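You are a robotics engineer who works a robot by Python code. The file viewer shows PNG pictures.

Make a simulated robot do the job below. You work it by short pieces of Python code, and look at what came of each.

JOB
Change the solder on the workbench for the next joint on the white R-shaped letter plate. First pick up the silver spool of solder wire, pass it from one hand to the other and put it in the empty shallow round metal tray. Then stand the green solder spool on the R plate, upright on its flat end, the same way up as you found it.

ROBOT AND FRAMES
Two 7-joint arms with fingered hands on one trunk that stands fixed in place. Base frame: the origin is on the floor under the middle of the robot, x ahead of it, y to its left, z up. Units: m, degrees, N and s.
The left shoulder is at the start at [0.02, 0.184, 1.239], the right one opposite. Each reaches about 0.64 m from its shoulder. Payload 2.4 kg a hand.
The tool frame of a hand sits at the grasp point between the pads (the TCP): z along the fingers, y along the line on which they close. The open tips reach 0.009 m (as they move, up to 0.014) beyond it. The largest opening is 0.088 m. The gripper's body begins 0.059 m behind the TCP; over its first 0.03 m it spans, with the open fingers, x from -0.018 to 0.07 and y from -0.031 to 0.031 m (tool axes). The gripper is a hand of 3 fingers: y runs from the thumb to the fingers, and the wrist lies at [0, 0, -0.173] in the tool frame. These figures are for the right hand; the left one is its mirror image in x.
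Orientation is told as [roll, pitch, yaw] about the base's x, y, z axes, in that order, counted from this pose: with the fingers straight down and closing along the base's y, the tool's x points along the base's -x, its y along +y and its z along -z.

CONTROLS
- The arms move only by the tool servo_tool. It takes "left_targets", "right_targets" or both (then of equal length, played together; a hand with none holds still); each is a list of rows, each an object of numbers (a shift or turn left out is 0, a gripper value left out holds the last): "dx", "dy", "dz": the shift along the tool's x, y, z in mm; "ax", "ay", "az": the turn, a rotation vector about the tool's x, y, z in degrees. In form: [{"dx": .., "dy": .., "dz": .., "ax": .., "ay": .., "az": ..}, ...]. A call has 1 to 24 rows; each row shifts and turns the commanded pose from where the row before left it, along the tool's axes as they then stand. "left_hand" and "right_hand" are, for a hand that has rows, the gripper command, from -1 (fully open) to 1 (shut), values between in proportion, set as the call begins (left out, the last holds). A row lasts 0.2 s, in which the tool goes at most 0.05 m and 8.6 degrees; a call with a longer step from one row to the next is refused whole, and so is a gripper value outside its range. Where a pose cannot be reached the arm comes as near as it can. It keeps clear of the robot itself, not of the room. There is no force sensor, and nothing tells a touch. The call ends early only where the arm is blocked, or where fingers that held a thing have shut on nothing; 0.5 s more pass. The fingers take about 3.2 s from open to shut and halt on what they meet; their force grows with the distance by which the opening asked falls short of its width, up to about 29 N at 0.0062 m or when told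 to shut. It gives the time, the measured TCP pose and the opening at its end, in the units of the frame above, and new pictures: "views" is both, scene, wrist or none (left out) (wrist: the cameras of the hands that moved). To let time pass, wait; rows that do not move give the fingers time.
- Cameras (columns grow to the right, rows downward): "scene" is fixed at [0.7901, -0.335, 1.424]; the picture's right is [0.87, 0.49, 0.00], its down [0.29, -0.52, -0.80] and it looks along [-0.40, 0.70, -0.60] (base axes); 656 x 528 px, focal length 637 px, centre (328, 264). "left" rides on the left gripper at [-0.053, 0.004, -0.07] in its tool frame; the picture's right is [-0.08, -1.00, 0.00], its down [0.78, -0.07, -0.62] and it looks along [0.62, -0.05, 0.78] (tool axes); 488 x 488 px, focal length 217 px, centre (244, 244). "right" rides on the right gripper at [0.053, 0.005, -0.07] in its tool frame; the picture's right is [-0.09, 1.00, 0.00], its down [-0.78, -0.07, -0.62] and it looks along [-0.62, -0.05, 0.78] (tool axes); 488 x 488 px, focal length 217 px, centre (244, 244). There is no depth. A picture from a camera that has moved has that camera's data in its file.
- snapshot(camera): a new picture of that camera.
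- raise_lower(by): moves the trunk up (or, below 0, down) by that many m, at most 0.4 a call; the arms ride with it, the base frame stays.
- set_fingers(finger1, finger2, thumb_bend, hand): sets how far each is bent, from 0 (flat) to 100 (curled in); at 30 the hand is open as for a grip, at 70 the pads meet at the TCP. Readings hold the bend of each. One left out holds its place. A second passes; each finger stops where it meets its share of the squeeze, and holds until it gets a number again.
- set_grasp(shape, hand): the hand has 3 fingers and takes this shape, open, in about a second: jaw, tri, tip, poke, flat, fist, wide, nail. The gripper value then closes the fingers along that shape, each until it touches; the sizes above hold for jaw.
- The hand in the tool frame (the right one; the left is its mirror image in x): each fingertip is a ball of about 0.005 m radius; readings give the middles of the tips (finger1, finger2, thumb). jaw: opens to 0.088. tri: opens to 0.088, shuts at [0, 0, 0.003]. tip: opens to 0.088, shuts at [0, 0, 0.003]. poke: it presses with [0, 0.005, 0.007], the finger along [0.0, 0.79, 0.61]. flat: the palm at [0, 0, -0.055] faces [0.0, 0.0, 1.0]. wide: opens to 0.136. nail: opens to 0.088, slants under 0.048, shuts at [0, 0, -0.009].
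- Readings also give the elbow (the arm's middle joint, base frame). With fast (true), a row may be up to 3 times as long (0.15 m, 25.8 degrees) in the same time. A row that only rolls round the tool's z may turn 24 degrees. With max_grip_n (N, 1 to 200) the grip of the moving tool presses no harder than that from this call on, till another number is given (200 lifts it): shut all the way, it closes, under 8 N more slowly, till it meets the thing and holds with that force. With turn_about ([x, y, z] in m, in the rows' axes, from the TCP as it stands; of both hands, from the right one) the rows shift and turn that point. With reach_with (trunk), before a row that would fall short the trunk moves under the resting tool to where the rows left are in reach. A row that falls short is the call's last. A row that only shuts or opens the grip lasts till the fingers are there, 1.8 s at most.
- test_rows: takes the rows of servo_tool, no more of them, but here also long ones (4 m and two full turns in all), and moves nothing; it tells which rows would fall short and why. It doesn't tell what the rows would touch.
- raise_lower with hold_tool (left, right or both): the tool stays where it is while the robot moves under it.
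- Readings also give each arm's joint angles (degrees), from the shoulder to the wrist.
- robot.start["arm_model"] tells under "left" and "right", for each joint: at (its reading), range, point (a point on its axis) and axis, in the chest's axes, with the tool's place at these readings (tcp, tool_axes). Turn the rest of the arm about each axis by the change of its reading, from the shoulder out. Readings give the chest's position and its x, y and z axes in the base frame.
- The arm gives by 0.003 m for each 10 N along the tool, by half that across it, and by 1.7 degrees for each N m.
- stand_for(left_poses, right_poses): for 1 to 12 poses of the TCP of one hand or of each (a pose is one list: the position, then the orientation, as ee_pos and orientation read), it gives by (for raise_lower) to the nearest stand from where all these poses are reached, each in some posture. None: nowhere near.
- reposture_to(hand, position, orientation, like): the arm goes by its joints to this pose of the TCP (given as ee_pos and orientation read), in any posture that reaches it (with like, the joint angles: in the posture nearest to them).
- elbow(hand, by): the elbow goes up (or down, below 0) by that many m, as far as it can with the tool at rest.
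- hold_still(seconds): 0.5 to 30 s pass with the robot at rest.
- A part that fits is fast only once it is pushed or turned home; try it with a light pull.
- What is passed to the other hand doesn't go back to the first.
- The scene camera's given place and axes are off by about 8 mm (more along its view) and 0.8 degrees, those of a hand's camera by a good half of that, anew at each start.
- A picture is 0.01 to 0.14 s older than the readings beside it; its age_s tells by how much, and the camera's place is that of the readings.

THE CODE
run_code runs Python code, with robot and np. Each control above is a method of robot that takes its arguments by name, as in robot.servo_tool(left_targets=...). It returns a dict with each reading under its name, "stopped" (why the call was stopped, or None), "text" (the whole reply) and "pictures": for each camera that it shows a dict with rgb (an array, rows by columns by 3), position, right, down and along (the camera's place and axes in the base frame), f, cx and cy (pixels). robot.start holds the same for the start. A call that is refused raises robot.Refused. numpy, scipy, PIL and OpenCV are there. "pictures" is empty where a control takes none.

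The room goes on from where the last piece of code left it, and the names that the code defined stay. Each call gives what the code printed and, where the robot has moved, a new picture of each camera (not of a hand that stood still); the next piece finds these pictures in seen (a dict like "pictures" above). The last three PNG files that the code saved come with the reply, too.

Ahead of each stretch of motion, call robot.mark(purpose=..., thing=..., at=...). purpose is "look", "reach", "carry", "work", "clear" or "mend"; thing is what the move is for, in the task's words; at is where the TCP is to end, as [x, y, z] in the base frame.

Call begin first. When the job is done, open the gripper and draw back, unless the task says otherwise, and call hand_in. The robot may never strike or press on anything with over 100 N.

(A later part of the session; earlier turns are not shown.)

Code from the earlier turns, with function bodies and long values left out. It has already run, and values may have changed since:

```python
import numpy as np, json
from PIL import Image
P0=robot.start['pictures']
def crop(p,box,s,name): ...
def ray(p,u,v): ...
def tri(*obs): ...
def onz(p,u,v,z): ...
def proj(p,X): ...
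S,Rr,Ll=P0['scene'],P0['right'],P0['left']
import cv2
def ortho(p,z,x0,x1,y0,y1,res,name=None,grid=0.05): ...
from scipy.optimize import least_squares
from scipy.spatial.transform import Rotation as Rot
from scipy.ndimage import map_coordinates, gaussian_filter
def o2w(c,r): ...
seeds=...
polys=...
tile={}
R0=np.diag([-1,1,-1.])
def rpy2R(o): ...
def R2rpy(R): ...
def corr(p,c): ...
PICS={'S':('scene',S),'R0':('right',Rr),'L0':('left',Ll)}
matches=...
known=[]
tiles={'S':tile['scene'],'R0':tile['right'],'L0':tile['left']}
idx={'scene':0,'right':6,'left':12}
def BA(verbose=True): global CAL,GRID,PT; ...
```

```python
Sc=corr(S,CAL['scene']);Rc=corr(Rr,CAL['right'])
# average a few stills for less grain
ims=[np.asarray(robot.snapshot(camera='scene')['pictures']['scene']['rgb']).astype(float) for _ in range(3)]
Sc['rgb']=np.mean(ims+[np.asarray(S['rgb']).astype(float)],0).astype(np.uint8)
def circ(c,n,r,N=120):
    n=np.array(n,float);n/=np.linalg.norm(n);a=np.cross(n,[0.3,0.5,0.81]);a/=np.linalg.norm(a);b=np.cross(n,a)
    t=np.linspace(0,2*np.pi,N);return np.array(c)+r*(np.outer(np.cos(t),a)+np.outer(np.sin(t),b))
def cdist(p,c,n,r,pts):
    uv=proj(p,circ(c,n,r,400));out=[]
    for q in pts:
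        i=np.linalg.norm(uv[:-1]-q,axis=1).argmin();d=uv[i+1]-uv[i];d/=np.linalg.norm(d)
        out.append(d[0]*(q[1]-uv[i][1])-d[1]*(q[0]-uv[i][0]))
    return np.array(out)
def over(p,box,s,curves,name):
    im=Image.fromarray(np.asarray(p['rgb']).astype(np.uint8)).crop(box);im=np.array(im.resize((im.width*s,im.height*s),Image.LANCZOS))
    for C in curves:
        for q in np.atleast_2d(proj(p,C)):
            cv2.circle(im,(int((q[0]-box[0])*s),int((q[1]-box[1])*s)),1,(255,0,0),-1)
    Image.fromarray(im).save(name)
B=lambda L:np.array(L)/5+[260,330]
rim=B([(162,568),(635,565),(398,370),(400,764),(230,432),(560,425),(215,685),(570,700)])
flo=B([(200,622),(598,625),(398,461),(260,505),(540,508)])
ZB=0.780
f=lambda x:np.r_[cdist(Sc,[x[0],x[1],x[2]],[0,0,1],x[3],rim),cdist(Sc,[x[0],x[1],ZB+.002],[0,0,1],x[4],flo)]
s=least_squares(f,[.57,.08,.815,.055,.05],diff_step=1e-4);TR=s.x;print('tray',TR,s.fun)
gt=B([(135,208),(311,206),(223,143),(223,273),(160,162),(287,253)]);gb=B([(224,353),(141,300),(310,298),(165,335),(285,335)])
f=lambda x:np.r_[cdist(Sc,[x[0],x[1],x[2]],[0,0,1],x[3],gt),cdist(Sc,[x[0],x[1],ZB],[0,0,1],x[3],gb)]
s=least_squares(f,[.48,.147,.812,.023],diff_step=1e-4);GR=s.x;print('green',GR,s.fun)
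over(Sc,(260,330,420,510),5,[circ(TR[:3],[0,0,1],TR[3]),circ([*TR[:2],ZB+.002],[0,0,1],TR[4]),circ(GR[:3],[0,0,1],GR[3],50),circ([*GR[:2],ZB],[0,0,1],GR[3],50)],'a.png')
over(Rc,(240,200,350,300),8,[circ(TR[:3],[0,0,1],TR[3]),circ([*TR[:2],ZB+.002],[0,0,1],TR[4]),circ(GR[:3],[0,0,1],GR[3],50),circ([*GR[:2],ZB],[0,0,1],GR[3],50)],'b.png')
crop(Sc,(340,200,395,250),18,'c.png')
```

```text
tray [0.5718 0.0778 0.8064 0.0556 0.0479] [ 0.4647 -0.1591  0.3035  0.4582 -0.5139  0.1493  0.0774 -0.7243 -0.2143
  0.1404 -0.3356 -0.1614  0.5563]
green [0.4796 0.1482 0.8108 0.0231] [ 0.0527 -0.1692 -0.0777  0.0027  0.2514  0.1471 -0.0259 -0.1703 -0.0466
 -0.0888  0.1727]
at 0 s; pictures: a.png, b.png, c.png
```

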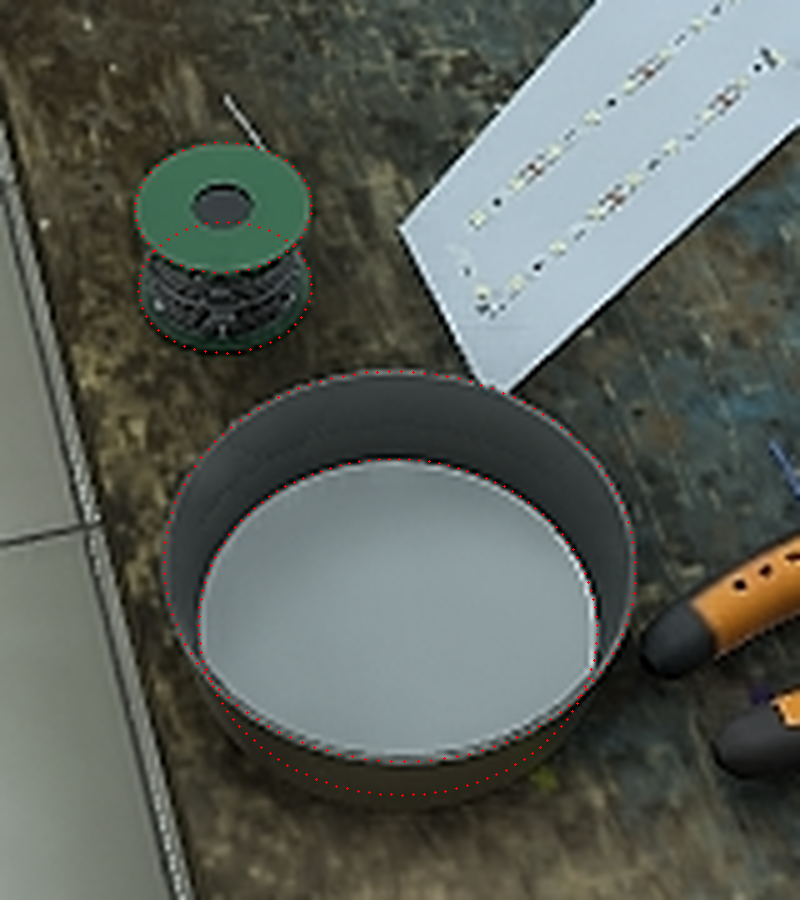

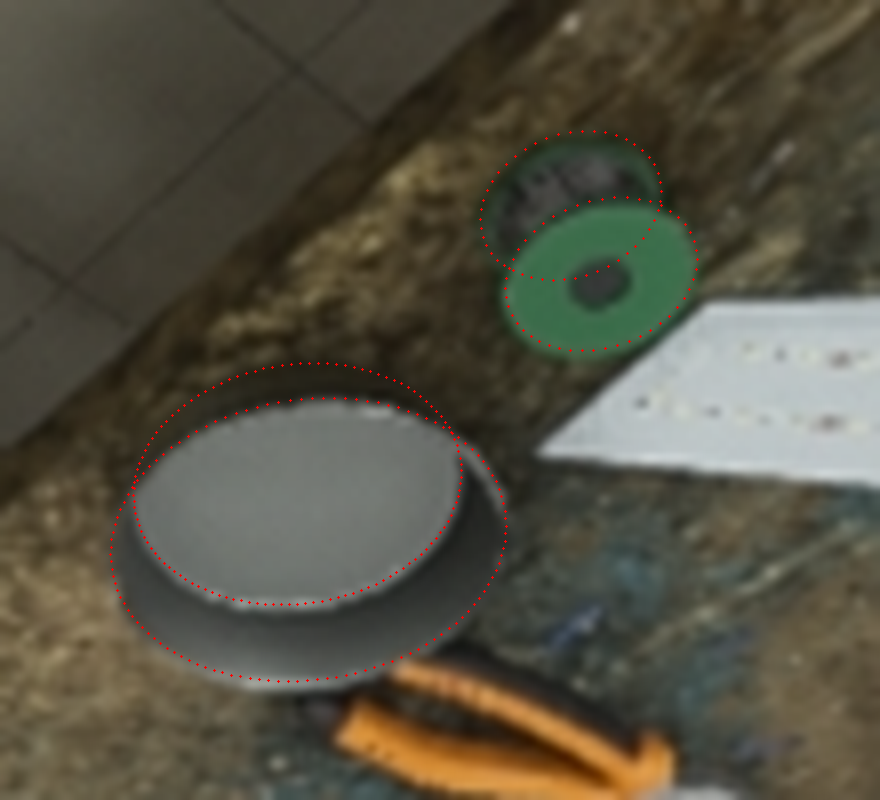

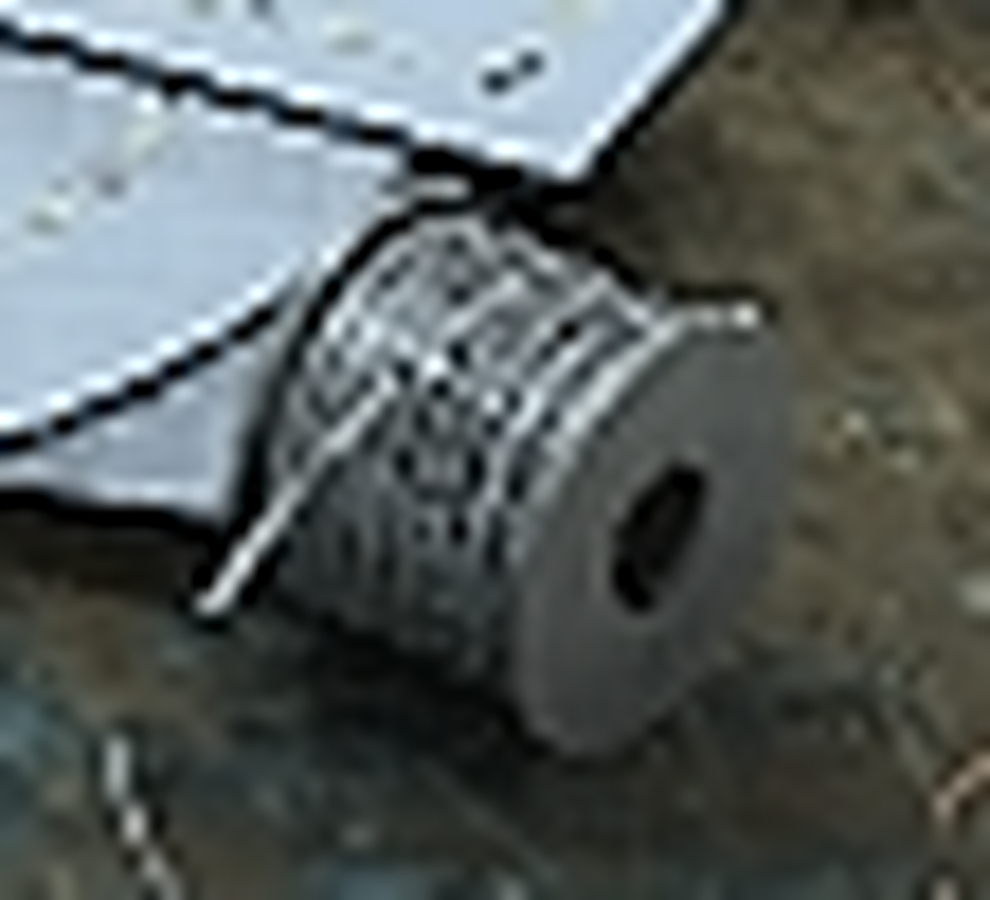

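```python
B2=lambda L:np.array(L)/18+[340,200]
ff=B2([(795,400),(760,322),(690,330),(610,400),(545,510),(515,640),(540,740),(590,760),(670,710),(745,600),(785,490)])
bf=B2([(440,185),(370,215),(300,290),(250,400),(238,490)])
def sil(x):
    c=np.array([x[0],x[1],ZB+x[3]]);n=np.array([np.cos(x[2]),np.sin(x[2]),0]);return c,n
def f(x):
    c,n=sil(x)
    return np.r_[cdist(Sc,c+n*x[4]/2,n,x[3],ff),cdist(Sc,c-n*x[4]/2,n,x[3],bf),proj(Sc,c+n*x[4]/2)-B2((660,538))]
s=least_squares(f,[.39,.5,.2,.023,.032],diff_step=1e-4);SV=s.x;print(SV,np.degrees(SV[2]),s.fun)
c,n=sil(SV)
over(Sc,(340,200,395,250),18,[circ(c+n*SV[4]/2,n,SV[3]),circ(c-n*SV[4]/2,n,SV[3])],'c.png')
AM=robot.start['arm_model']
def fk(h,q,zc):
    m=AM[h];R=np.eye(3);t=np.zeros(3);pts=[]
    for i in range(7):
        p=np.array(m['point'][i]);a=np.array(m['axis'][i]);a=a/np.linalg.norm(a)
        pts.append(R@p+t)
        th=np.radians(q[i]-m['at'][i]);K=np.array([[0,-a[2],a[1]],[a[2],0,-a[0]],[-a[1],a[0],0]])
        Ri=np.eye(3)+np.sin(th)*K+(1-np.cos(th))*K@K
        t=t+R@(p-Ri@p);R=R@Ri
    o=np.array([0.0005,0.0003,zc])
    return R@np.array(m['tcp'])+t+o,R@np.array(m['tool_axes']).T,np.array(pts)+o
def ik(h,p,R,zc,q0,w=2e-5):
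    lo,hi=np.array(AM[h]['range']).T
    def f(q):
        P,Q,_=fk(h,q,zc);return np.r_[P-p,0.2*Rot.from_matrix(Q@R.T).as_rotvec(),w*(q-q0)]
    s=least_squares(f,np.clip(q0,lo+1.1,hi-1.1),bounds=(lo+1,hi-1));return s.x,np.linalg.norm(s.fun[:6])
for h in AM:
    q=np.array(AM[h]['at']);
    for e in (2,10,20,30,40,60):
        q[3]=e;P,Q,pts=fk(h,q,1.238);print(h,e,np.linalg.norm(pts[5]-pts[1]))
print(fk('right',[0,0,0,2,0,0,0],1.238));print(fk('left',[0,0,0,2,0,0,0],1.238))
```

```text
[ 0.3911  0.5052 -0.1646  0.0231  0.0348] -9.433117877921072 [-0.0537 -0.0392 -0.243  -0.0663  0.1176  0.065   0.0155  0.1683  0.002
 -0.119  -0.1305  0.1937  0.1449  0.2325  0.003  -0.4732 -0.1246 -0.0733]
left 2 0.460808228474202
left 10 0.46278758694803035
left 20 0.46209605036121676
left 30 0.4578932220572009
left 40 0.4502112428062047
left 60 0.42467108345401955
right 2 0.4608402967151017
right 10 0.46282253053683775
right 20 0.4621343614737953
right 30 0.45793462498716203
right 40 0.45025543863037126
right 60 0.42471988898775864
(array([ 0.0065, -0.1841,  0.6044]), array([[ 0.0001,  0.9994, -0.0346],
       [ 1.    , -0.0001,  0.0002],
       [ 0.0002, -0.0346, -0.9994]]), array([[ 0.0202, -0.123 ,  1.2382],
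       [ 0.0202, -0.1842,  1.2382],
       [ 0.0202, -0.1842,  1.1664],
       [-0.006 , -0.1841,  0.999 ],
       [ 0.0177, -0.1841,  0.9275],
       [ 0.0125, -0.1842,  0.7774],
       [ 0.0106, -0.1841,  0.7224]]))
(array([0.0066, 0.1846, 0.6044]), array([[ 0.0002,  0.9994, -0.0348],
       [ 1.    , -0.0002,  0.0002],
       [ 0.0001, -0.0348, -0.9994]]), array([[ 0.0202,  0.1233,  1.2382],
       [ 0.0203,  0.1845,  1.2381],
       [ 0.0202,  0.1845,  1.1664],
       [-0.006 ,  0.1846,  0.9989],
       [ 0.0177,  0.1846,  0.9275],
       [ 0.0126,  0.1846,  0.7774],
       [ 0.0106,  0.1845,  0.7224]]))
at 0 s; pictures: c.png
```

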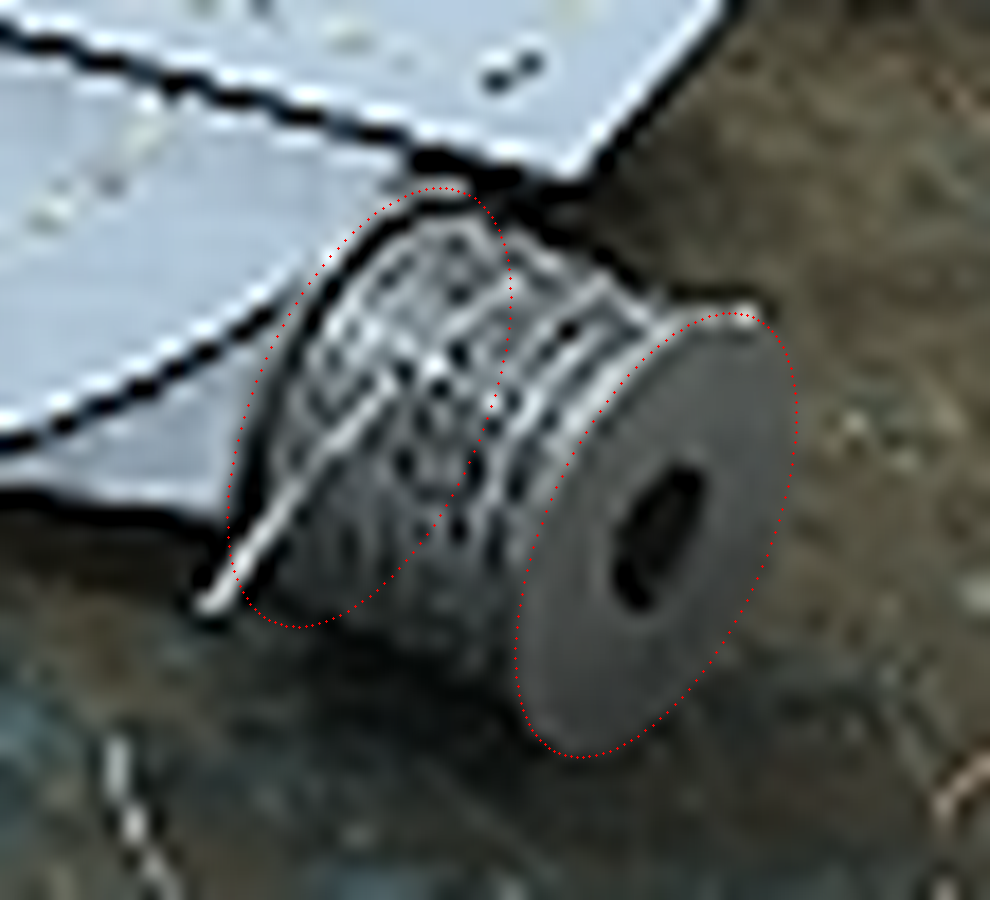

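```python
from scipy.spatial.transform import Slerp
from scipy.interpolate import PchipInterpolator
def rv(a,d): a=np.array(a,float);return Rot.from_rotvec(a/np.linalg.norm(a)*np.radians(d)).as_matrix()
X_,Y_,Z_=np.eye(3)
def Lor(yaw,roll,pitch):  # roll about the spool axis (+: fingers lean to +y), pitch about the closing axis (+: fingers lean to +x)
    return rv(Z_,yaw)@rv(X_,roll)@rv(Y_,-pitch)@R0
def Ror(psi,e):
    u=np.array([np.cos(np.radians(psi)),np.sin(np.radians(psi)),0]);z=u*np.cos(np.radians(e))-Z_*np.sin(np.radians(e));x=u*np.sin(np.radians(e))+Z_*np.cos(np.radians(e))
    return np.stack([x,np.cross(z,x),z],1)
def torows(p0,Q0,poses):
    rows=[]
    for p,Q in poses:
        d=Q0.T@(np.array(p)-p0)*1000;a=Rot.from_matrix(Q0.T@Q).as_rotvec(degrees=True)
        rows.append(dict(zip(['dx','dy','dz','ax','ay','az'],[round(float(v),3) for v in (*d,*a)])));p0,Q0=np.array(p),Q
    return rows
ST=dict(robot.start)
def cur(h): return np.array(ST[h+'_ee_pos']),rpy2R(ST[h+'_orientation'])
cS=np.array([SV[0],SV[1],0.803])
QLp=Lor(-9.4,14,12);pLp=cS-QLp[:,2]*0.005
cH=np.array([0.37,0.25,0.90]);QLh=Lor(-25,-28,12);pLh=cH-QLh[:,2]*0.005
QRh=Ror(65,8);pRh=cH-QRh[:,2]*0.016+QRh[:,0]*0.005
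cT=np.array([TR[0],TR[1],0.805]);QRt=Ror(25.4,30);pRt=cT-QRt[:,2]*0.016+QRt[:,0]*0.005
QLg=Lor(-5,0,15);pLg=np.array([0.48,0.1475,0.797])-QLg[:,2]*0.007
QLr=Lor(10,0,15);pLr=np.array([0.447,0.344,0.800])-QLr[:,2]*0.007
ZC=0.95
for n,h,p,Q in [('pick','left',pLp,QLp),('hand','left',pLh,QLh),('hand','right',pRh,QRh),('tray','right',pRt,QRt),('green','left',pLg,QLg),('R','left',pLr,QLr)]:
    w=p-0.173*Q[:,2];print(n,h,p,R2rpy(Q),'wrist',w,np.linalg.norm(w-[0.0202,0.1843*(1 if h=='left' else -1),ZC]))
up=Z_*(1.238-ZC)
pl=[(pLp-QLp[:,2]*0.14,QLp),(pLp-QLp[:,2]*0.14+up,QLp),(pLp+up,QLp),(pLp+up+[-.005,-.01,.06],QLp),(pLh+up,QLh),(pLh+up-QLh[:,2]*0.06,QLh),(pLg+up+Z_*.08,QLg),(pLg+up,QLg),(pLg+up+Z_*.05,QLg),(pLr+up+Z_*.05,QLr),(pLr+up,QLr)]
pr=[(pRh-QRh[:,2]*0.12+Z_*0.03,QRh),(pRh-QRh[:,2]*0.12+Z_*0.03+up,QRh),(pRh+up,QRh),(pRt+up+Z_*0.06,QRt),(pRt+up,QRt)]
r=robot.test_rows(left_targets=torows(*cur('left'),pl));print(r)
r=robot.test_rows(right_targets=torows(*cur('right'),pr));print(r)
print(robot.stand_for(left_poses=[[*p,*R2rpy(Q)] for p,Q in [(pLp,QLp),(pLh,QLh),(pLg,QLg),(pLr,QLr)]],right_poses=[[*p,*R2rpy(Q)] for p,Q in [(pRh,QRh),(pRt,QRt)]]))
```

```text
pick left [0.3898 0.5042 0.8077] [ 14.3001 -11.6385 -12.3437] wrist [0.3477 0.4697 0.9719] 0.4349579530639856
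hand left [0.37   0.2525 0.9043] [-28.528  -10.5781 -19.3014] wrist [0.371  0.3397 1.0537] 0.3974660284223285
hand right [0.3636 0.2363 0.9072] [   0.   82. -115.] wrist [0.2912 0.081  0.9313] 0.37970715375481745
tray right [0.5615 0.0729 0.8173] [   0.    60.  -154.6] wrist [0.4262 0.0087 0.9038] 0.45188333427978067
green left [0.4782 0.1477 0.8038] [  0. -15.  -5.] wrist [0.4336 0.1516 0.9709] 0.41520894731869595
R left [0.4452 0.3437 0.8068] [ -0. -15.  10.] wrist [0.4011 0.3359 0.9739] 0.4106769632136516
{'stopped': None, 'text': 'every row is in reach\nleft fingertips at the last pose, as now bent (base frame): [[0.445, 0.393, 1.094], [0.429, 0.39, 1.09], [0.454, 0.294, 1.092]]', 'every row is in reach': '', 'left fingertips at the last pose, as now bent (base frame)': [[0.445, 0.393, 1.094], [0.429, 0.39, 1.09], [0.454, 0.294, 1.092]], 'pictures': {}}
{'stopped': None, 'text': 'every row is in reach\nright fingertips at the last pose, as now bent (base frame): [[0.589, 0.031, 1.111], [0.582, 0.028, 1.097], [0.543, 0.119, 1.104]]', 'every row is in reach': '', 'right fingertips at the last pose, as now bent (base frame)': [[0.589, 0.031, 1.111], [0.582, 0.028, 1.097], [0.543, 0.119, 1.104]], 'pictures': {}}
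{'stopped': None, 'text': 'by: None', 'by': None, 'pictures': {}}
at 0 s; pictures: scene
```

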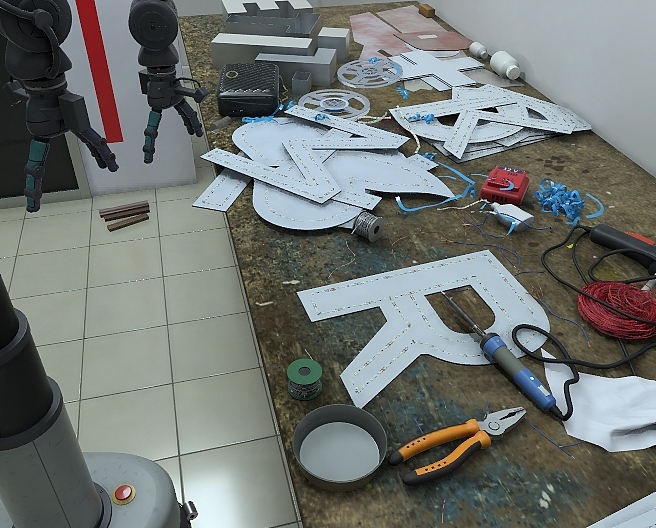

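```python
for n,h,p,Q in [('pick','left',pLp,QLp),('hand','left',pLh,QLh),('hand','right',pRh,QRh),('tray','right',pRt,QRt),('green','left',pLg,QLg),('R','left',pLr,QLr)]:
    print(n,h,robot.stand_for(**{h+'_poses':[[float(v) for v in (*p,*R2rpy(Q))]]})['text'])
for e in (28,26,24,20,15):
    Q=Ror(25.4,e);p=cT-Q[:,2]*0.016+Q[:,0]*0.005
    print(e,robot.stand_for(right_poses=[[float(v) for v in (*p,*R2rpy(Q))]])['text'])
def sim(h,poses,zc,q=None,N=12):
    q=np.array(ST[h+'_joint angles']) if q is None else q;p0,Q0,_=fk(h,q,zc)
    for p,Q in poses:
        sl=Slerp([0,1],Rot.from_matrix([Q0,Q]))
        for t in np.linspace(0,1,N+1)[1:]:
            q,e=ik(h,p0+(p-p0)*t,sl(t).as_matrix(),zc,q)
        print(h,np.round(q),round(e,4),'elbow rel',fk(h,q,0)[2][3]);p0,Q0=p,Q
    return q
sim('left',pl,1.238);sim('right',pr,1.238)
```

```text
pick left by: -0.2
hand left by: -0.2
hand right by: -0.3
tray right by: None
green left by: -0.3
R left by: -0.2
28 by: None
26 by: None
24 by: None
20 by: -0.3
15 by: -0.4
left [107.  40. -12.  67.   4. -18.  35.] 0.0 elbow rel [0.2007 0.341  0.0298]
left [149.  24. -34.  63.   1. -60.  38.] 0.0 elbow rel [0.1467 0.2958 0.172 ]
left [125.  34. -24.  53.   4. -47.  36.] 0.0 elbow rel [0.1904 0.3284 0.0909]
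left [135.  30. -29.  55.   2. -54.  37.] 0.0 elbow rel [0.1782 0.3164 0.125 ]
left [145.  22. -10.  75.  17. -78.  43.] 0.0 elbow rel [0.1672 0.2772 0.1667]
left [145.  24. -11.  59.  15. -93.  46.] 0.0 elbow rel [0.1661 0.2851 0.1631]
left [131. -11. -12.  59.  20. -60.  79.] 0.0 elbow rel [0.2143 0.1423 0.1362]
left [124. -12. -11.  66.  22. -45.  77.] 0.0 elbow rel [0.23   0.1403 0.1096]
left [129. -12. -12.  62.  21. -54.  78.] 0.0 elbow rel [0.2191 0.1409 0.1285]
left [131.  11. -23.  65.  17. -53.  69.] 0.0 elbow rel [0.2106 0.2399 0.1366]
left [126.  12. -21.  68.  19. -44.  67.] 0.0 elbow rel [0.2215 0.2444 0.1177]
right [ 28.  14. 108.  85. -38.   0. -21.] 0.0 elbow rel [ 0.1381 -0.2167 -0.2071]
right [ 92.  22.  95. 121.  23.  36. -17.] 0.0 elbow rel [ 0.2519 -0.2483  0.012 ]
right [ 85.  -5.  91.  83.  17.  24. -20.] 0.0 elbow rel [ 0.2557 -0.1386 -0.0189]
right [ 95.  -6.  81.  41.  67.  34. -51.] 0.0 elbow rel [ 0.2547 -0.1329  0.0175]
right [ 88.  -7.  77.  38.  59.  28. -44.] 0.0 elbow rel [ 0.2538 -0.1282 -0.0142]
at 0 s; pictures: scene
```

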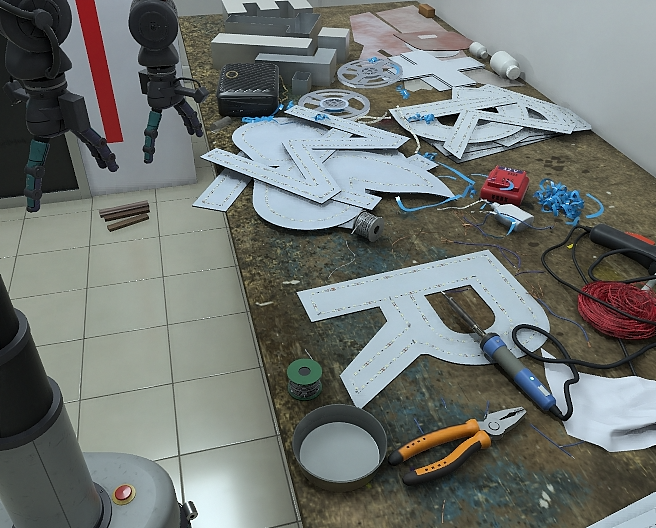

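```python
from scipy.interpolate import CubicSpline
from scipy.spatial.transform import RotationSpline
def ease(n,a=0.25):
    t=np.linspace(0,1,2001);v=np.clip(np.minimum(t,1-t)/a,0.25,1);s=np.cumsum(v);s=(s-s[0])/(s[-1]-s[0])
    return np.interp(np.linspace(0,1,n+1)[1:],t,s)
def bez(P,t):
    P=[np.array(p,float) for p in P]
    while len(P)>1: P=[a*(1-t)+b*t for a,b in zip(P[:-1],P[1:])]
    return P[0]
def path(h,ctrl,Q,n,rot=(0,1),start=None):
    p0,Q0=cur(h) if start is None else start
    T=np.linspace(0,1,401);C=np.array([bez([p0]+list(ctrl),t) for t in T]);L=np.r_[0,np.cumsum(np.linalg.norm(np.diff(C,axis=0),axis=1))]+T*1e-9
    sl=Slerp([0,1],Rot.from_matrix([Q0,Q]));out=[]
    for s in ease(n):
        out.append((bez([p0]+list(ctrl),np.interp(s*L[-1],L,T)),sl(float(np.clip((s-rot[0])/(rot[1]-rot[0]),0,1))).as_matrix()))
    return out
def gv(w): return float(np.clip(1-2*w/0.088,-1,1))
def mx(rows): return max(np.linalg.norm([r['dx'],r['dy'],r['dz']]) for r in rows),max(np.linalg.norm([r['ax'],r['ay'],r['az']]) for r in rows)
def upd(r):
    ST.update({k:v for k,v in r.items() if k!='pictures'});print(r['text']);return r
def go(left=None,right=None,test=False,**kw):
    a={}
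    if left: a['left_targets']=torows(*cur('left'),left)
    if right: a['right_targets']=torows(*cur('right'),right)
    if test:
        print({k:mx(v) for k,v in a.items()},robot.test_rows(**a)['text']);return
    return upd(robot.servo_tool(**a,**kw))
QRr=Ror(65,30);pRr=np.array([0.315,0.11,0.98])
pLa=pLp-QLp[:,2]*0.11
for e in (30,33,35,37):
    Q=Ror(25.4,e);p=cT-Q[:,2]*0.016+Q[:,0]*0.005
    pr=[(pRr,QRr),(pRr+up,QRr),(pRh+up,QRh),(p+up+Z_*0.06,Q),(p+up,Q)]
    print(e,np.linalg.norm(p-0.173*Q[:,2]-[0.0202,-0.1843,ZC]),robot.test_rows(right_targets=torows(*cur('right'),pr))['text'])
sim('right',[(pRr,QRr),(pRr+up,QRr),(pRh+up,QRh),(pRt+up+Z_*0.06,QRt),(pRt+up,QRt)],1.238)
L1=path('left',[pLa-QLp[:,2]*0.09,pLa],QLp,20);R1=path('right',[pRr],QRr,20)
go(L1,R1,test=True)
```

```text
30 0.45188333427978067 every row is in reach
right fingertips at the last pose, as now bent (base frame): [[0.589, 0.031, 1.111], [0.582, 0.028, 1.097], [0.543, 0.119, 1.104]]
33 0.4564853164530403 every row is in reach
right fingertips at the last pose, as now bent (base frame): [[0.59, 0.032, 1.111], [0.582, 0.028, 1.097], [0.543, 0.119, 1.105]]
35 0.45989513221426664 every row is in reach
right fingertips at the last pose, as now bent (base frame): [[0.591, 0.032, 1.111], [0.583, 0.028, 1.098], [0.544, 0.119, 1.105]]
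37 0.46356670173416487 every row is in reach
right fingertips at the last pose, as now bent (base frame): [[0.591, 0.032, 1.111], [0.583, 0.028, 1.098], [0.544, 0.119, 1.105]]
right [ 84.  10.  53. 103. -16.  30.  19.] 0.0 elbow rel [ 0.2568 -0.2042 -0.0388]
right [152.   9.  52. 111.  27.  -2.  31.] 0.0 elbow rel [ 0.147  -0.2014  0.204 ]
right [101.  -7.  73.  83.  -6.  22.  25.] 0.0 elbow rel [ 0.2516 -0.1303  0.0385]
right [113. -22.  14.  41. -14. -11.  99.] 0.0 elbow rel [ 0.2321 -0.0886  0.0623]
right [103. -22.  14.  38. -43.  -5. 124.] 0.0 elbow rel [ 0.2396 -0.0886  0.0258]
{'left_targets': (np.float64(20.118790694273848), np.float64(1.4039319784092104)), 'right_targets': (np.float64(9.418677454929647), np.float64(8.142919992238657))} every row is in reach
left fingertips at the last pose, as now bent (base frame): [[0.379, 0.527, 0.922], [0.364, 0.531, 0.919], [0.355, 0.434, 0.897]]
right fingertips at the last pose, as now bent (base frame): [[0.363, 0.096, 0.985], [0.359, 0.088, 0.972], [0.271, 0.133, 0.979]]
at 0 s; pictures: scene
```

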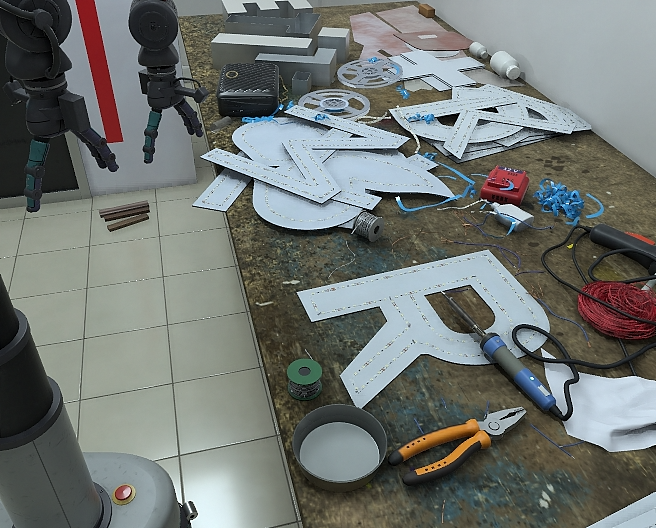

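```python
QRr=Ror(65,18);pRr=np.array([0.315,0.11,0.945])
L1=path('left',[pLa-QLp[:,2]*0.09,pLa],QLp,21);R1=path('right',[pRr],QRr,21)
go(L1,R1,test=True)
robot.mark(purpose='reach',thing='silver spool of solder wire',at=[float(v) for v in pLp])
r1=go(L1,R1,left_hand=gv(0.068),right_hand=gv(0.066),views='both')
```

```text
{'left_targets': (np.float64(19.160336531491296), np.float64(1.3367164994867087)), 'right_targets': (np.float64(10.751088735565343), np.float64(7.99905900715828))} every row is in reach
left fingertips at the last pose, as now bent (base frame): [[0.379, 0.527, 0.923], [0.363, 0.531, 0.919], [0.355, 0.434, 0.897]]
right fingertips at the last pose, as now bent (base frame): [[0.362, 0.094, 0.952], [0.36, 0.09, 0.937], [0.271, 0.133, 0.945]]
clock: 4.7
left_ee_pos: [0.3619, 0.4814, 0.9115]
left_orientation: [14.2, -11.6, -12.6]
left_gripper_width: 0.0673
left_shape: jaw
left_bend: [40.0, 40.0, 40.0]
left_fingertips: [[-0.0089, 0.0388, 0.0042], [0.008, 0.0384, 0.0042], [-0.0001, -0.0399, 0.0028]]
left_joint angles: [96.1, 40.0, -6.0, 56.0, 6.9, -20.5, 32.9]
left_elbow: [0.2027, 0.3382, 1.2303]
right_ee_pos: [0.3142, 0.1093, 0.9446]
right_orientation: [0.7, 72.0, -114.3]
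right_gripper_width: 0.0651
right_shape: jaw
right_bend: [40.0, 40.0, 41.0]
right_fingertips: [[0.0079, 0.0379, 0.0028], [-0.008, 0.0381, 0.0029], [-0.0003, -0.0395, 0.0031]]
right_joint angles: [48.2, 19.6, 83.2, 91.2, -36.2, 15.0, -0.8]
right_elbow: [0.1941, -0.239, 1.0827]
left joints allow a turn about the tool's z of: [240.0, -170.0]
right joints allow a turn about the tool's z of: [310.0, -250.0]
trunk travel left (down, up): [-0.452, 0.378]
chest position: [0.0005, 0.0004, 1.238]
chest axes: [[1.0, 0.0, -0.0002], [0.0, 1.0, -0.0002], [0.0002, 0.0002, 1.0]]
at 5 s; pictures: scene, right, left
```

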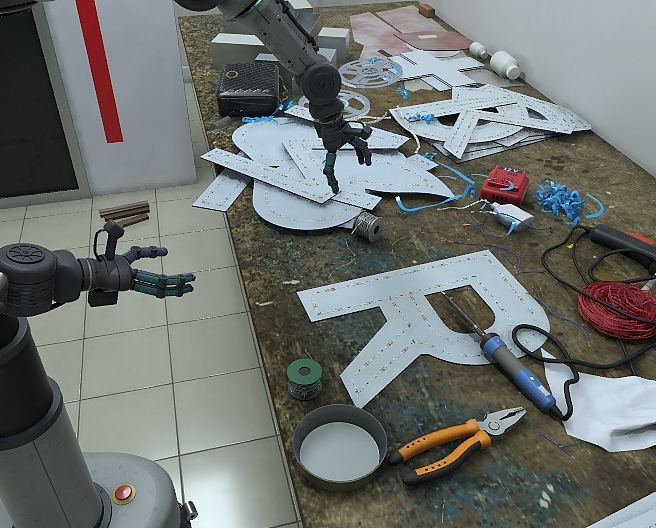

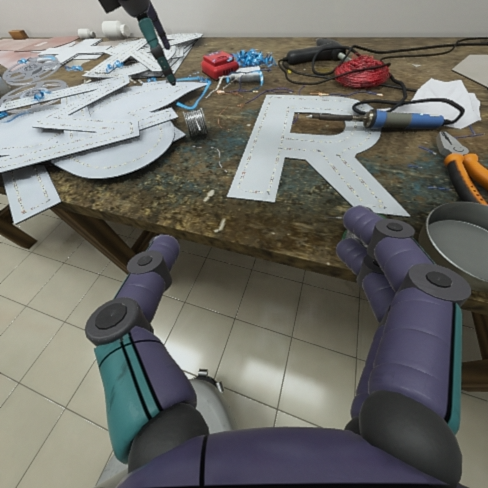

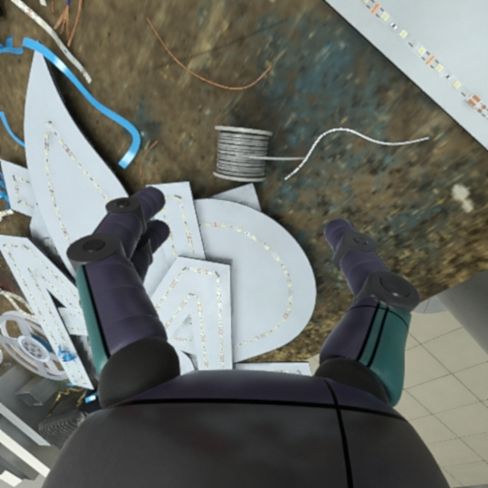

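```python
r=upd(robot.raise_lower(by=-0.288,hold_tool='both'))
P1={k:robot.snapshot(camera=k)['pictures'][k] for k in('scene','left','right')};ST1=dict(ST)
L1c=corr(P1['left'],CAL['left']);R1c=corr(P1['right'],CAL['right'])
c,n=sil(SV);cv=[circ(c+n*SV[4]/2,n,SV[3]),circ(c-n*SV[4]/2,n,SV[3])]
over(L1c,(170,90,330,220),7,cv,'a.png')
over(R1c,(160,90,240,160),12,cv,'b.png')
over(R1c,(0,60,488,300),3,[np.array(list(PT.values()))],'c.png')
for k in PT: print(k,proj(R1c,PT[k]),proj(L1c,PT[k]))
```

```text
clock: 9.5
left_ee_pos: [0.3626, 0.4812, 0.9125]
left_orientation: [14.2, -11.6, -12.6]
left_gripper_width: 0.0673
left_shape: jaw
left_bend: [40.0, 40.0, 40.0]
left_fingertips: [[-0.0089, 0.0388, 0.0042], [0.008, 0.0384, 0.0042], [-0.0001, -0.0399, 0.0028]]
left_joint angles: [146.0, 26.2, -32.9, 64.0, 0.5, -55.9, 37.6]
left_elbow: [0.1563, 0.3009, 1.1154]
right_ee_pos: [0.3147, 0.1097, 0.9441]
right_orientation: [0.9, 71.9, -114.2]
right_gripper_width: 0.0651
right_shape: jaw
right_bend: [40.0, 40.0, 41.0]
right_fingertips: [[0.0079, 0.0379, 0.0028], [-0.008, 0.0381, 0.0029], [-0.0003, -0.0395, 0.0031]]
right_joint angles: [117.5, 23.1, 74.4, 121.1, 28.7, 25.7, -1.0]
right_elbow: [0.2293, -0.256, 1.0503]
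trunk travel left (down, up): [-0.164, 0.666]
chest position: [0.0009, -0.0003, 0.9506]
chest axes: [[1.0, 0.0, -0.0002], [0.0, 1.0, -0.0001], [0.0002, 0.0001, 1.0]]
green [371.5337 226.7815] [1676.0501 -367.2742]
leg [358.4421 211.1982] [1136.6829 -301.8655]
stem1 [226.7982 196.4615] [511.8085 167.5115]
stem2 [274.3888 202.0088] [653.2837  61.9331]
hole [296.0045 111.1488] [ 306.0531 -325.0086]
n1 [ 61.4541 200.7708] [313.1712 364.3772]
m1 [-40.8409 182.8969] [235.5915 427.3387]
m2 [-32.1068 167.3568] [206.4817 418.9911]
button [182.7797 420.0686] [410.7595 247.6643]
at 9 s; pictures: scene, a.png, b.png, c.png
```

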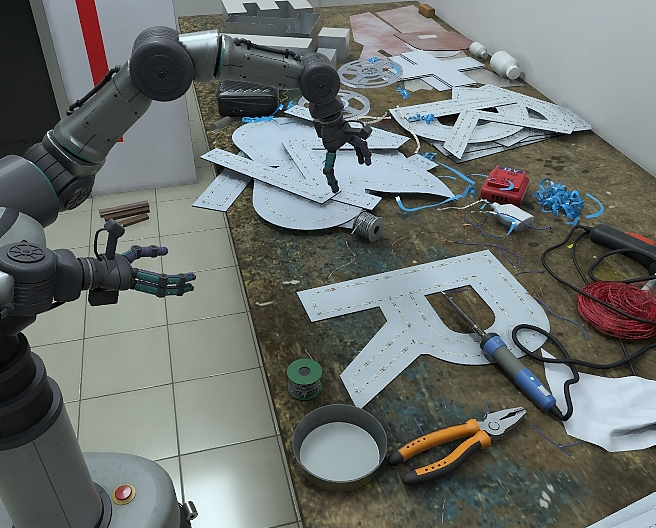

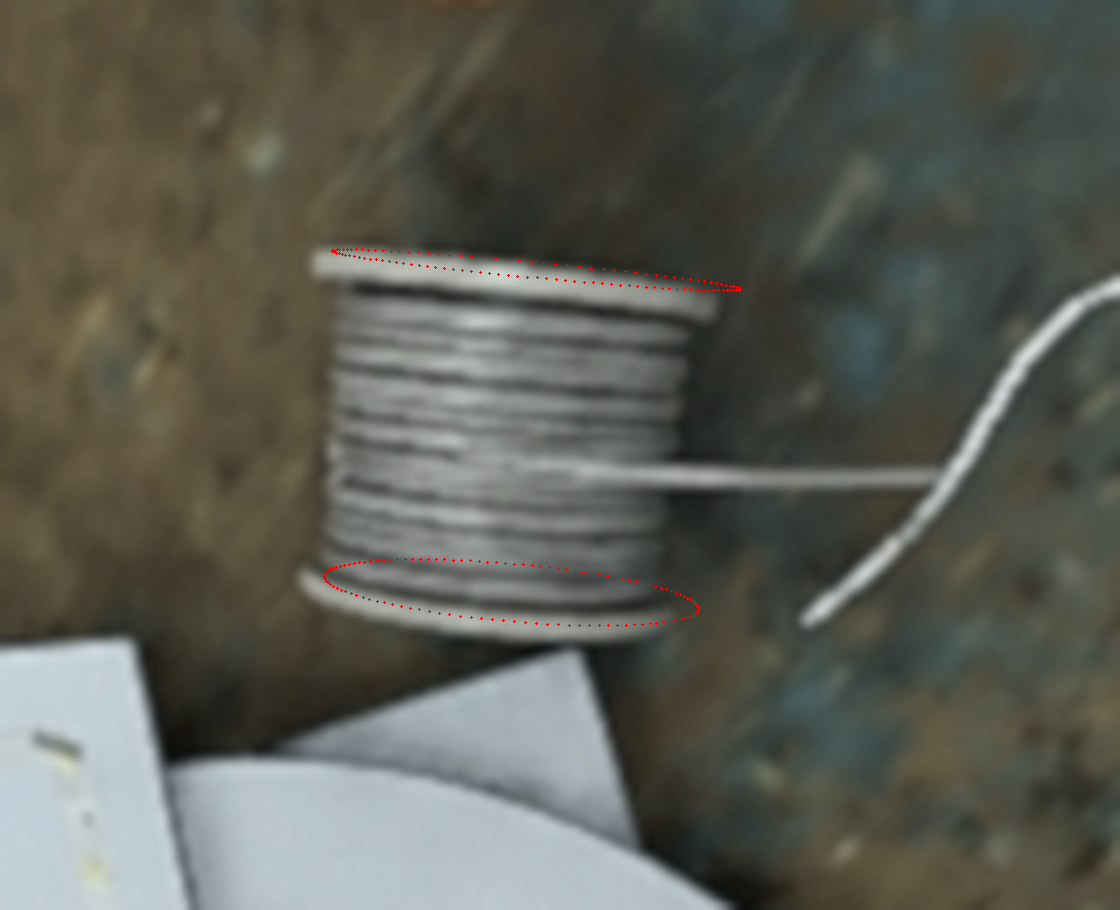

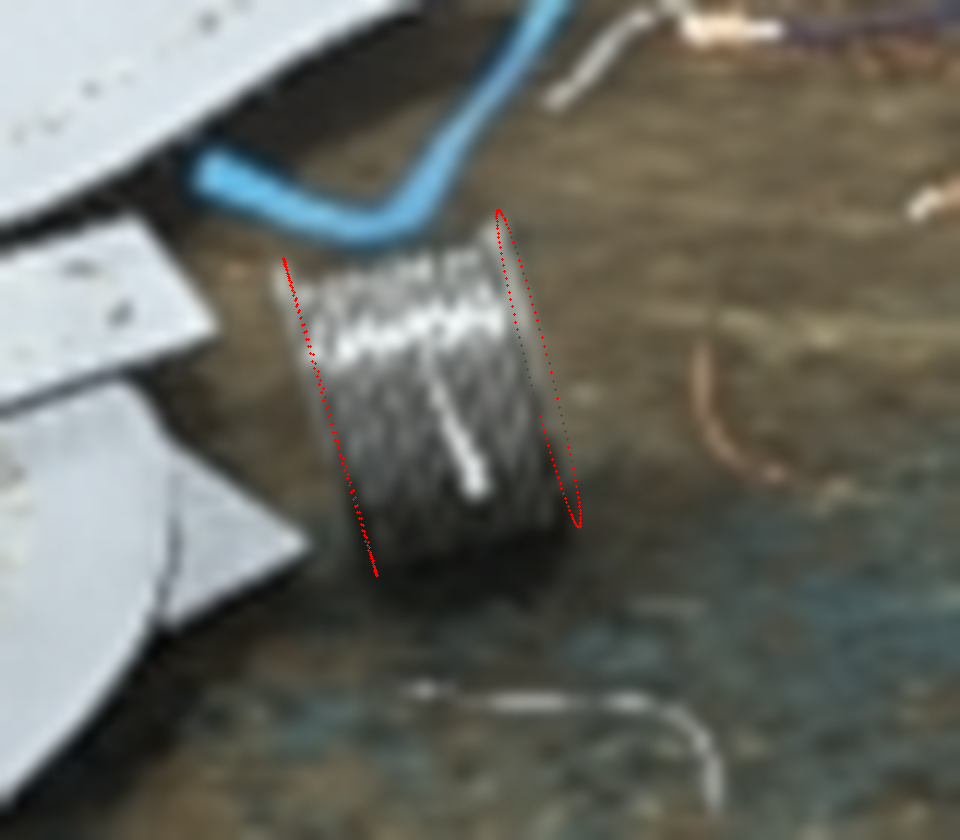

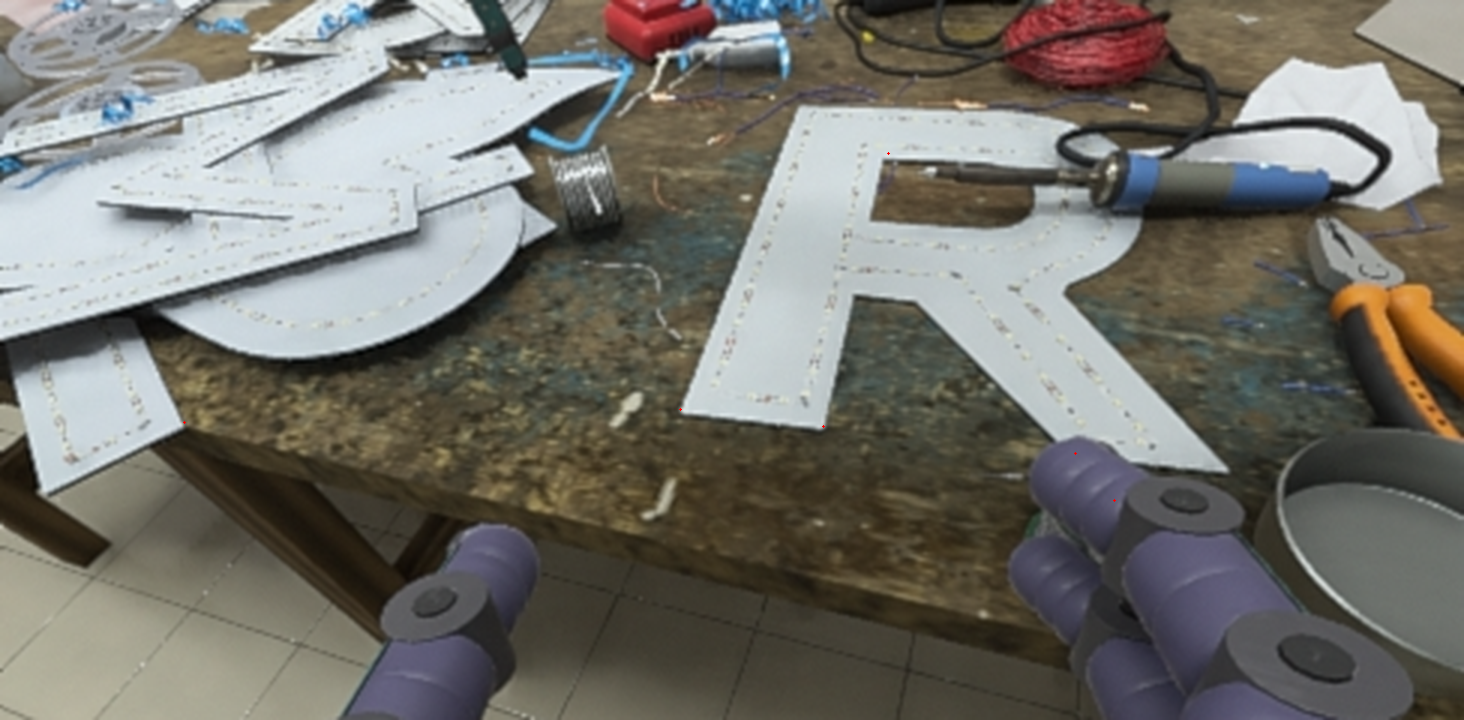

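```python
PICS['L1']=('left',P1['left']);PICS['R1']=('right',P1['right'])
matches['hole']=[('S',470.5,284.6),('R1',294.7,113)]
matches['stem1'].append(('R1',226.7,197.7));matches['stem2'].append(('R1',274.7,203));matches['n1'].append(('R1',61.3,202))
matches['pA']=[('L1',253.1,182.6),('R1',186,135.2)]
matches['pB']=[('L1',189.1,180.9),('R1',178.3,117.3),('S',371.8,210.1)]
matches['bit']=[('L1',285,179.1),('R1',193.8,147.4),('S',346.5,241.1)]
matches['tail']=[('R1',199.8,131),('S',351.3,233.8)]
matches['Rtop']=[('R1',266,95.7),('S',488.25,250)]
matches['legtip']=[('R1',409.7,217),('R0',307.25,256.75)]
BA()
Srgb=Sc['rgb'];Sc=corr(S,CAL['scene']);Sc['rgb']=Srgb
L1c=corr(P1['left'],CAL['left']);R1c=corr(P1['right'],CAL['right']);S1c=corr(P1['scene'],CAL['scene'])
def tips(h,st=None):
    st=st or ST;return np.array(st[h+'_ee_pos'])+np.array(st[h+'_fingertips'])@rpy2R(st[h+'_orientation']).T
def balls(p,h,r=0.005,st=None): return [circ(t,t-p['position'],r,30) for t in tips(h,st)]
over(S1c,(70,210,210,320),8,balls(S1c,'right'),'a.png')
over(S1c,(300,100,400,205),9,balls(S1c,'left'),'b.png')
over(L1c,(40,100,440,420),3,balls(L1c,'left')+cv,'c.png')
```

```text
scene [-1.0062  1.0417 -6.3262] [-0.5588 -0.0778 -0.5434] sd [1.9929 0.8218 1.7282]
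right [-5.2517 -2.8498  2.458 ] [ 0.4742 -0.0943  0.1518] sd [1.1652 0.9069 1.4024]
left [-1.5982  3.4371 -1.2008] [ 0.2149  0.1123 -0.1265] sd [1.1517 1.3378 1.221 ]
grid [ 0.3101 -0.008   2.3512  0.2623  0.2624]
prior 0.79 
extra 0.13 
tS 0.22 
tR0 0.15 
tL0 0.2 
green 0.2 [0.4798 0.1471 0.8117]
leg 0.26 [0.511  0.1871 0.7823]
stem1 0.14 [0.3655 0.3078 0.7825]
stem2 0.17 [0.422  0.2604 0.7827]
hole 0.28 [0.5959 0.4672 0.7811]
n1 0.82 [0.1268 0.4365 0.7862]
m1 0.05 [-0.0226  0.5515  0.8069]
m2 0.55 [-0.0224  0.604   0.8044]
button 0.2 [0.0617 0.1061 0.2687]
pA 0.1 [0.3643 0.5016 0.7905]
pB 0.31 [0.3696 0.5611 0.7992]
bit 1.01 [0.3649 0.4731 0.7799]
tail 0.19 [0.383  0.4553 0.8138]
Rtop 0.2 [0.5889 0.5766 0.7799]
legtip 0.4 [0.5665 0.1492 0.7771]
known 0.39 
[ 0.4757 -0.1779 -0.55   -0.8196 -0.0108 -0.3929 -0.2058  0.222  -0.1799
  0.4565  0.2974 -0.1428]
at 9 s; pictures: a.png, b.png, c.png
```

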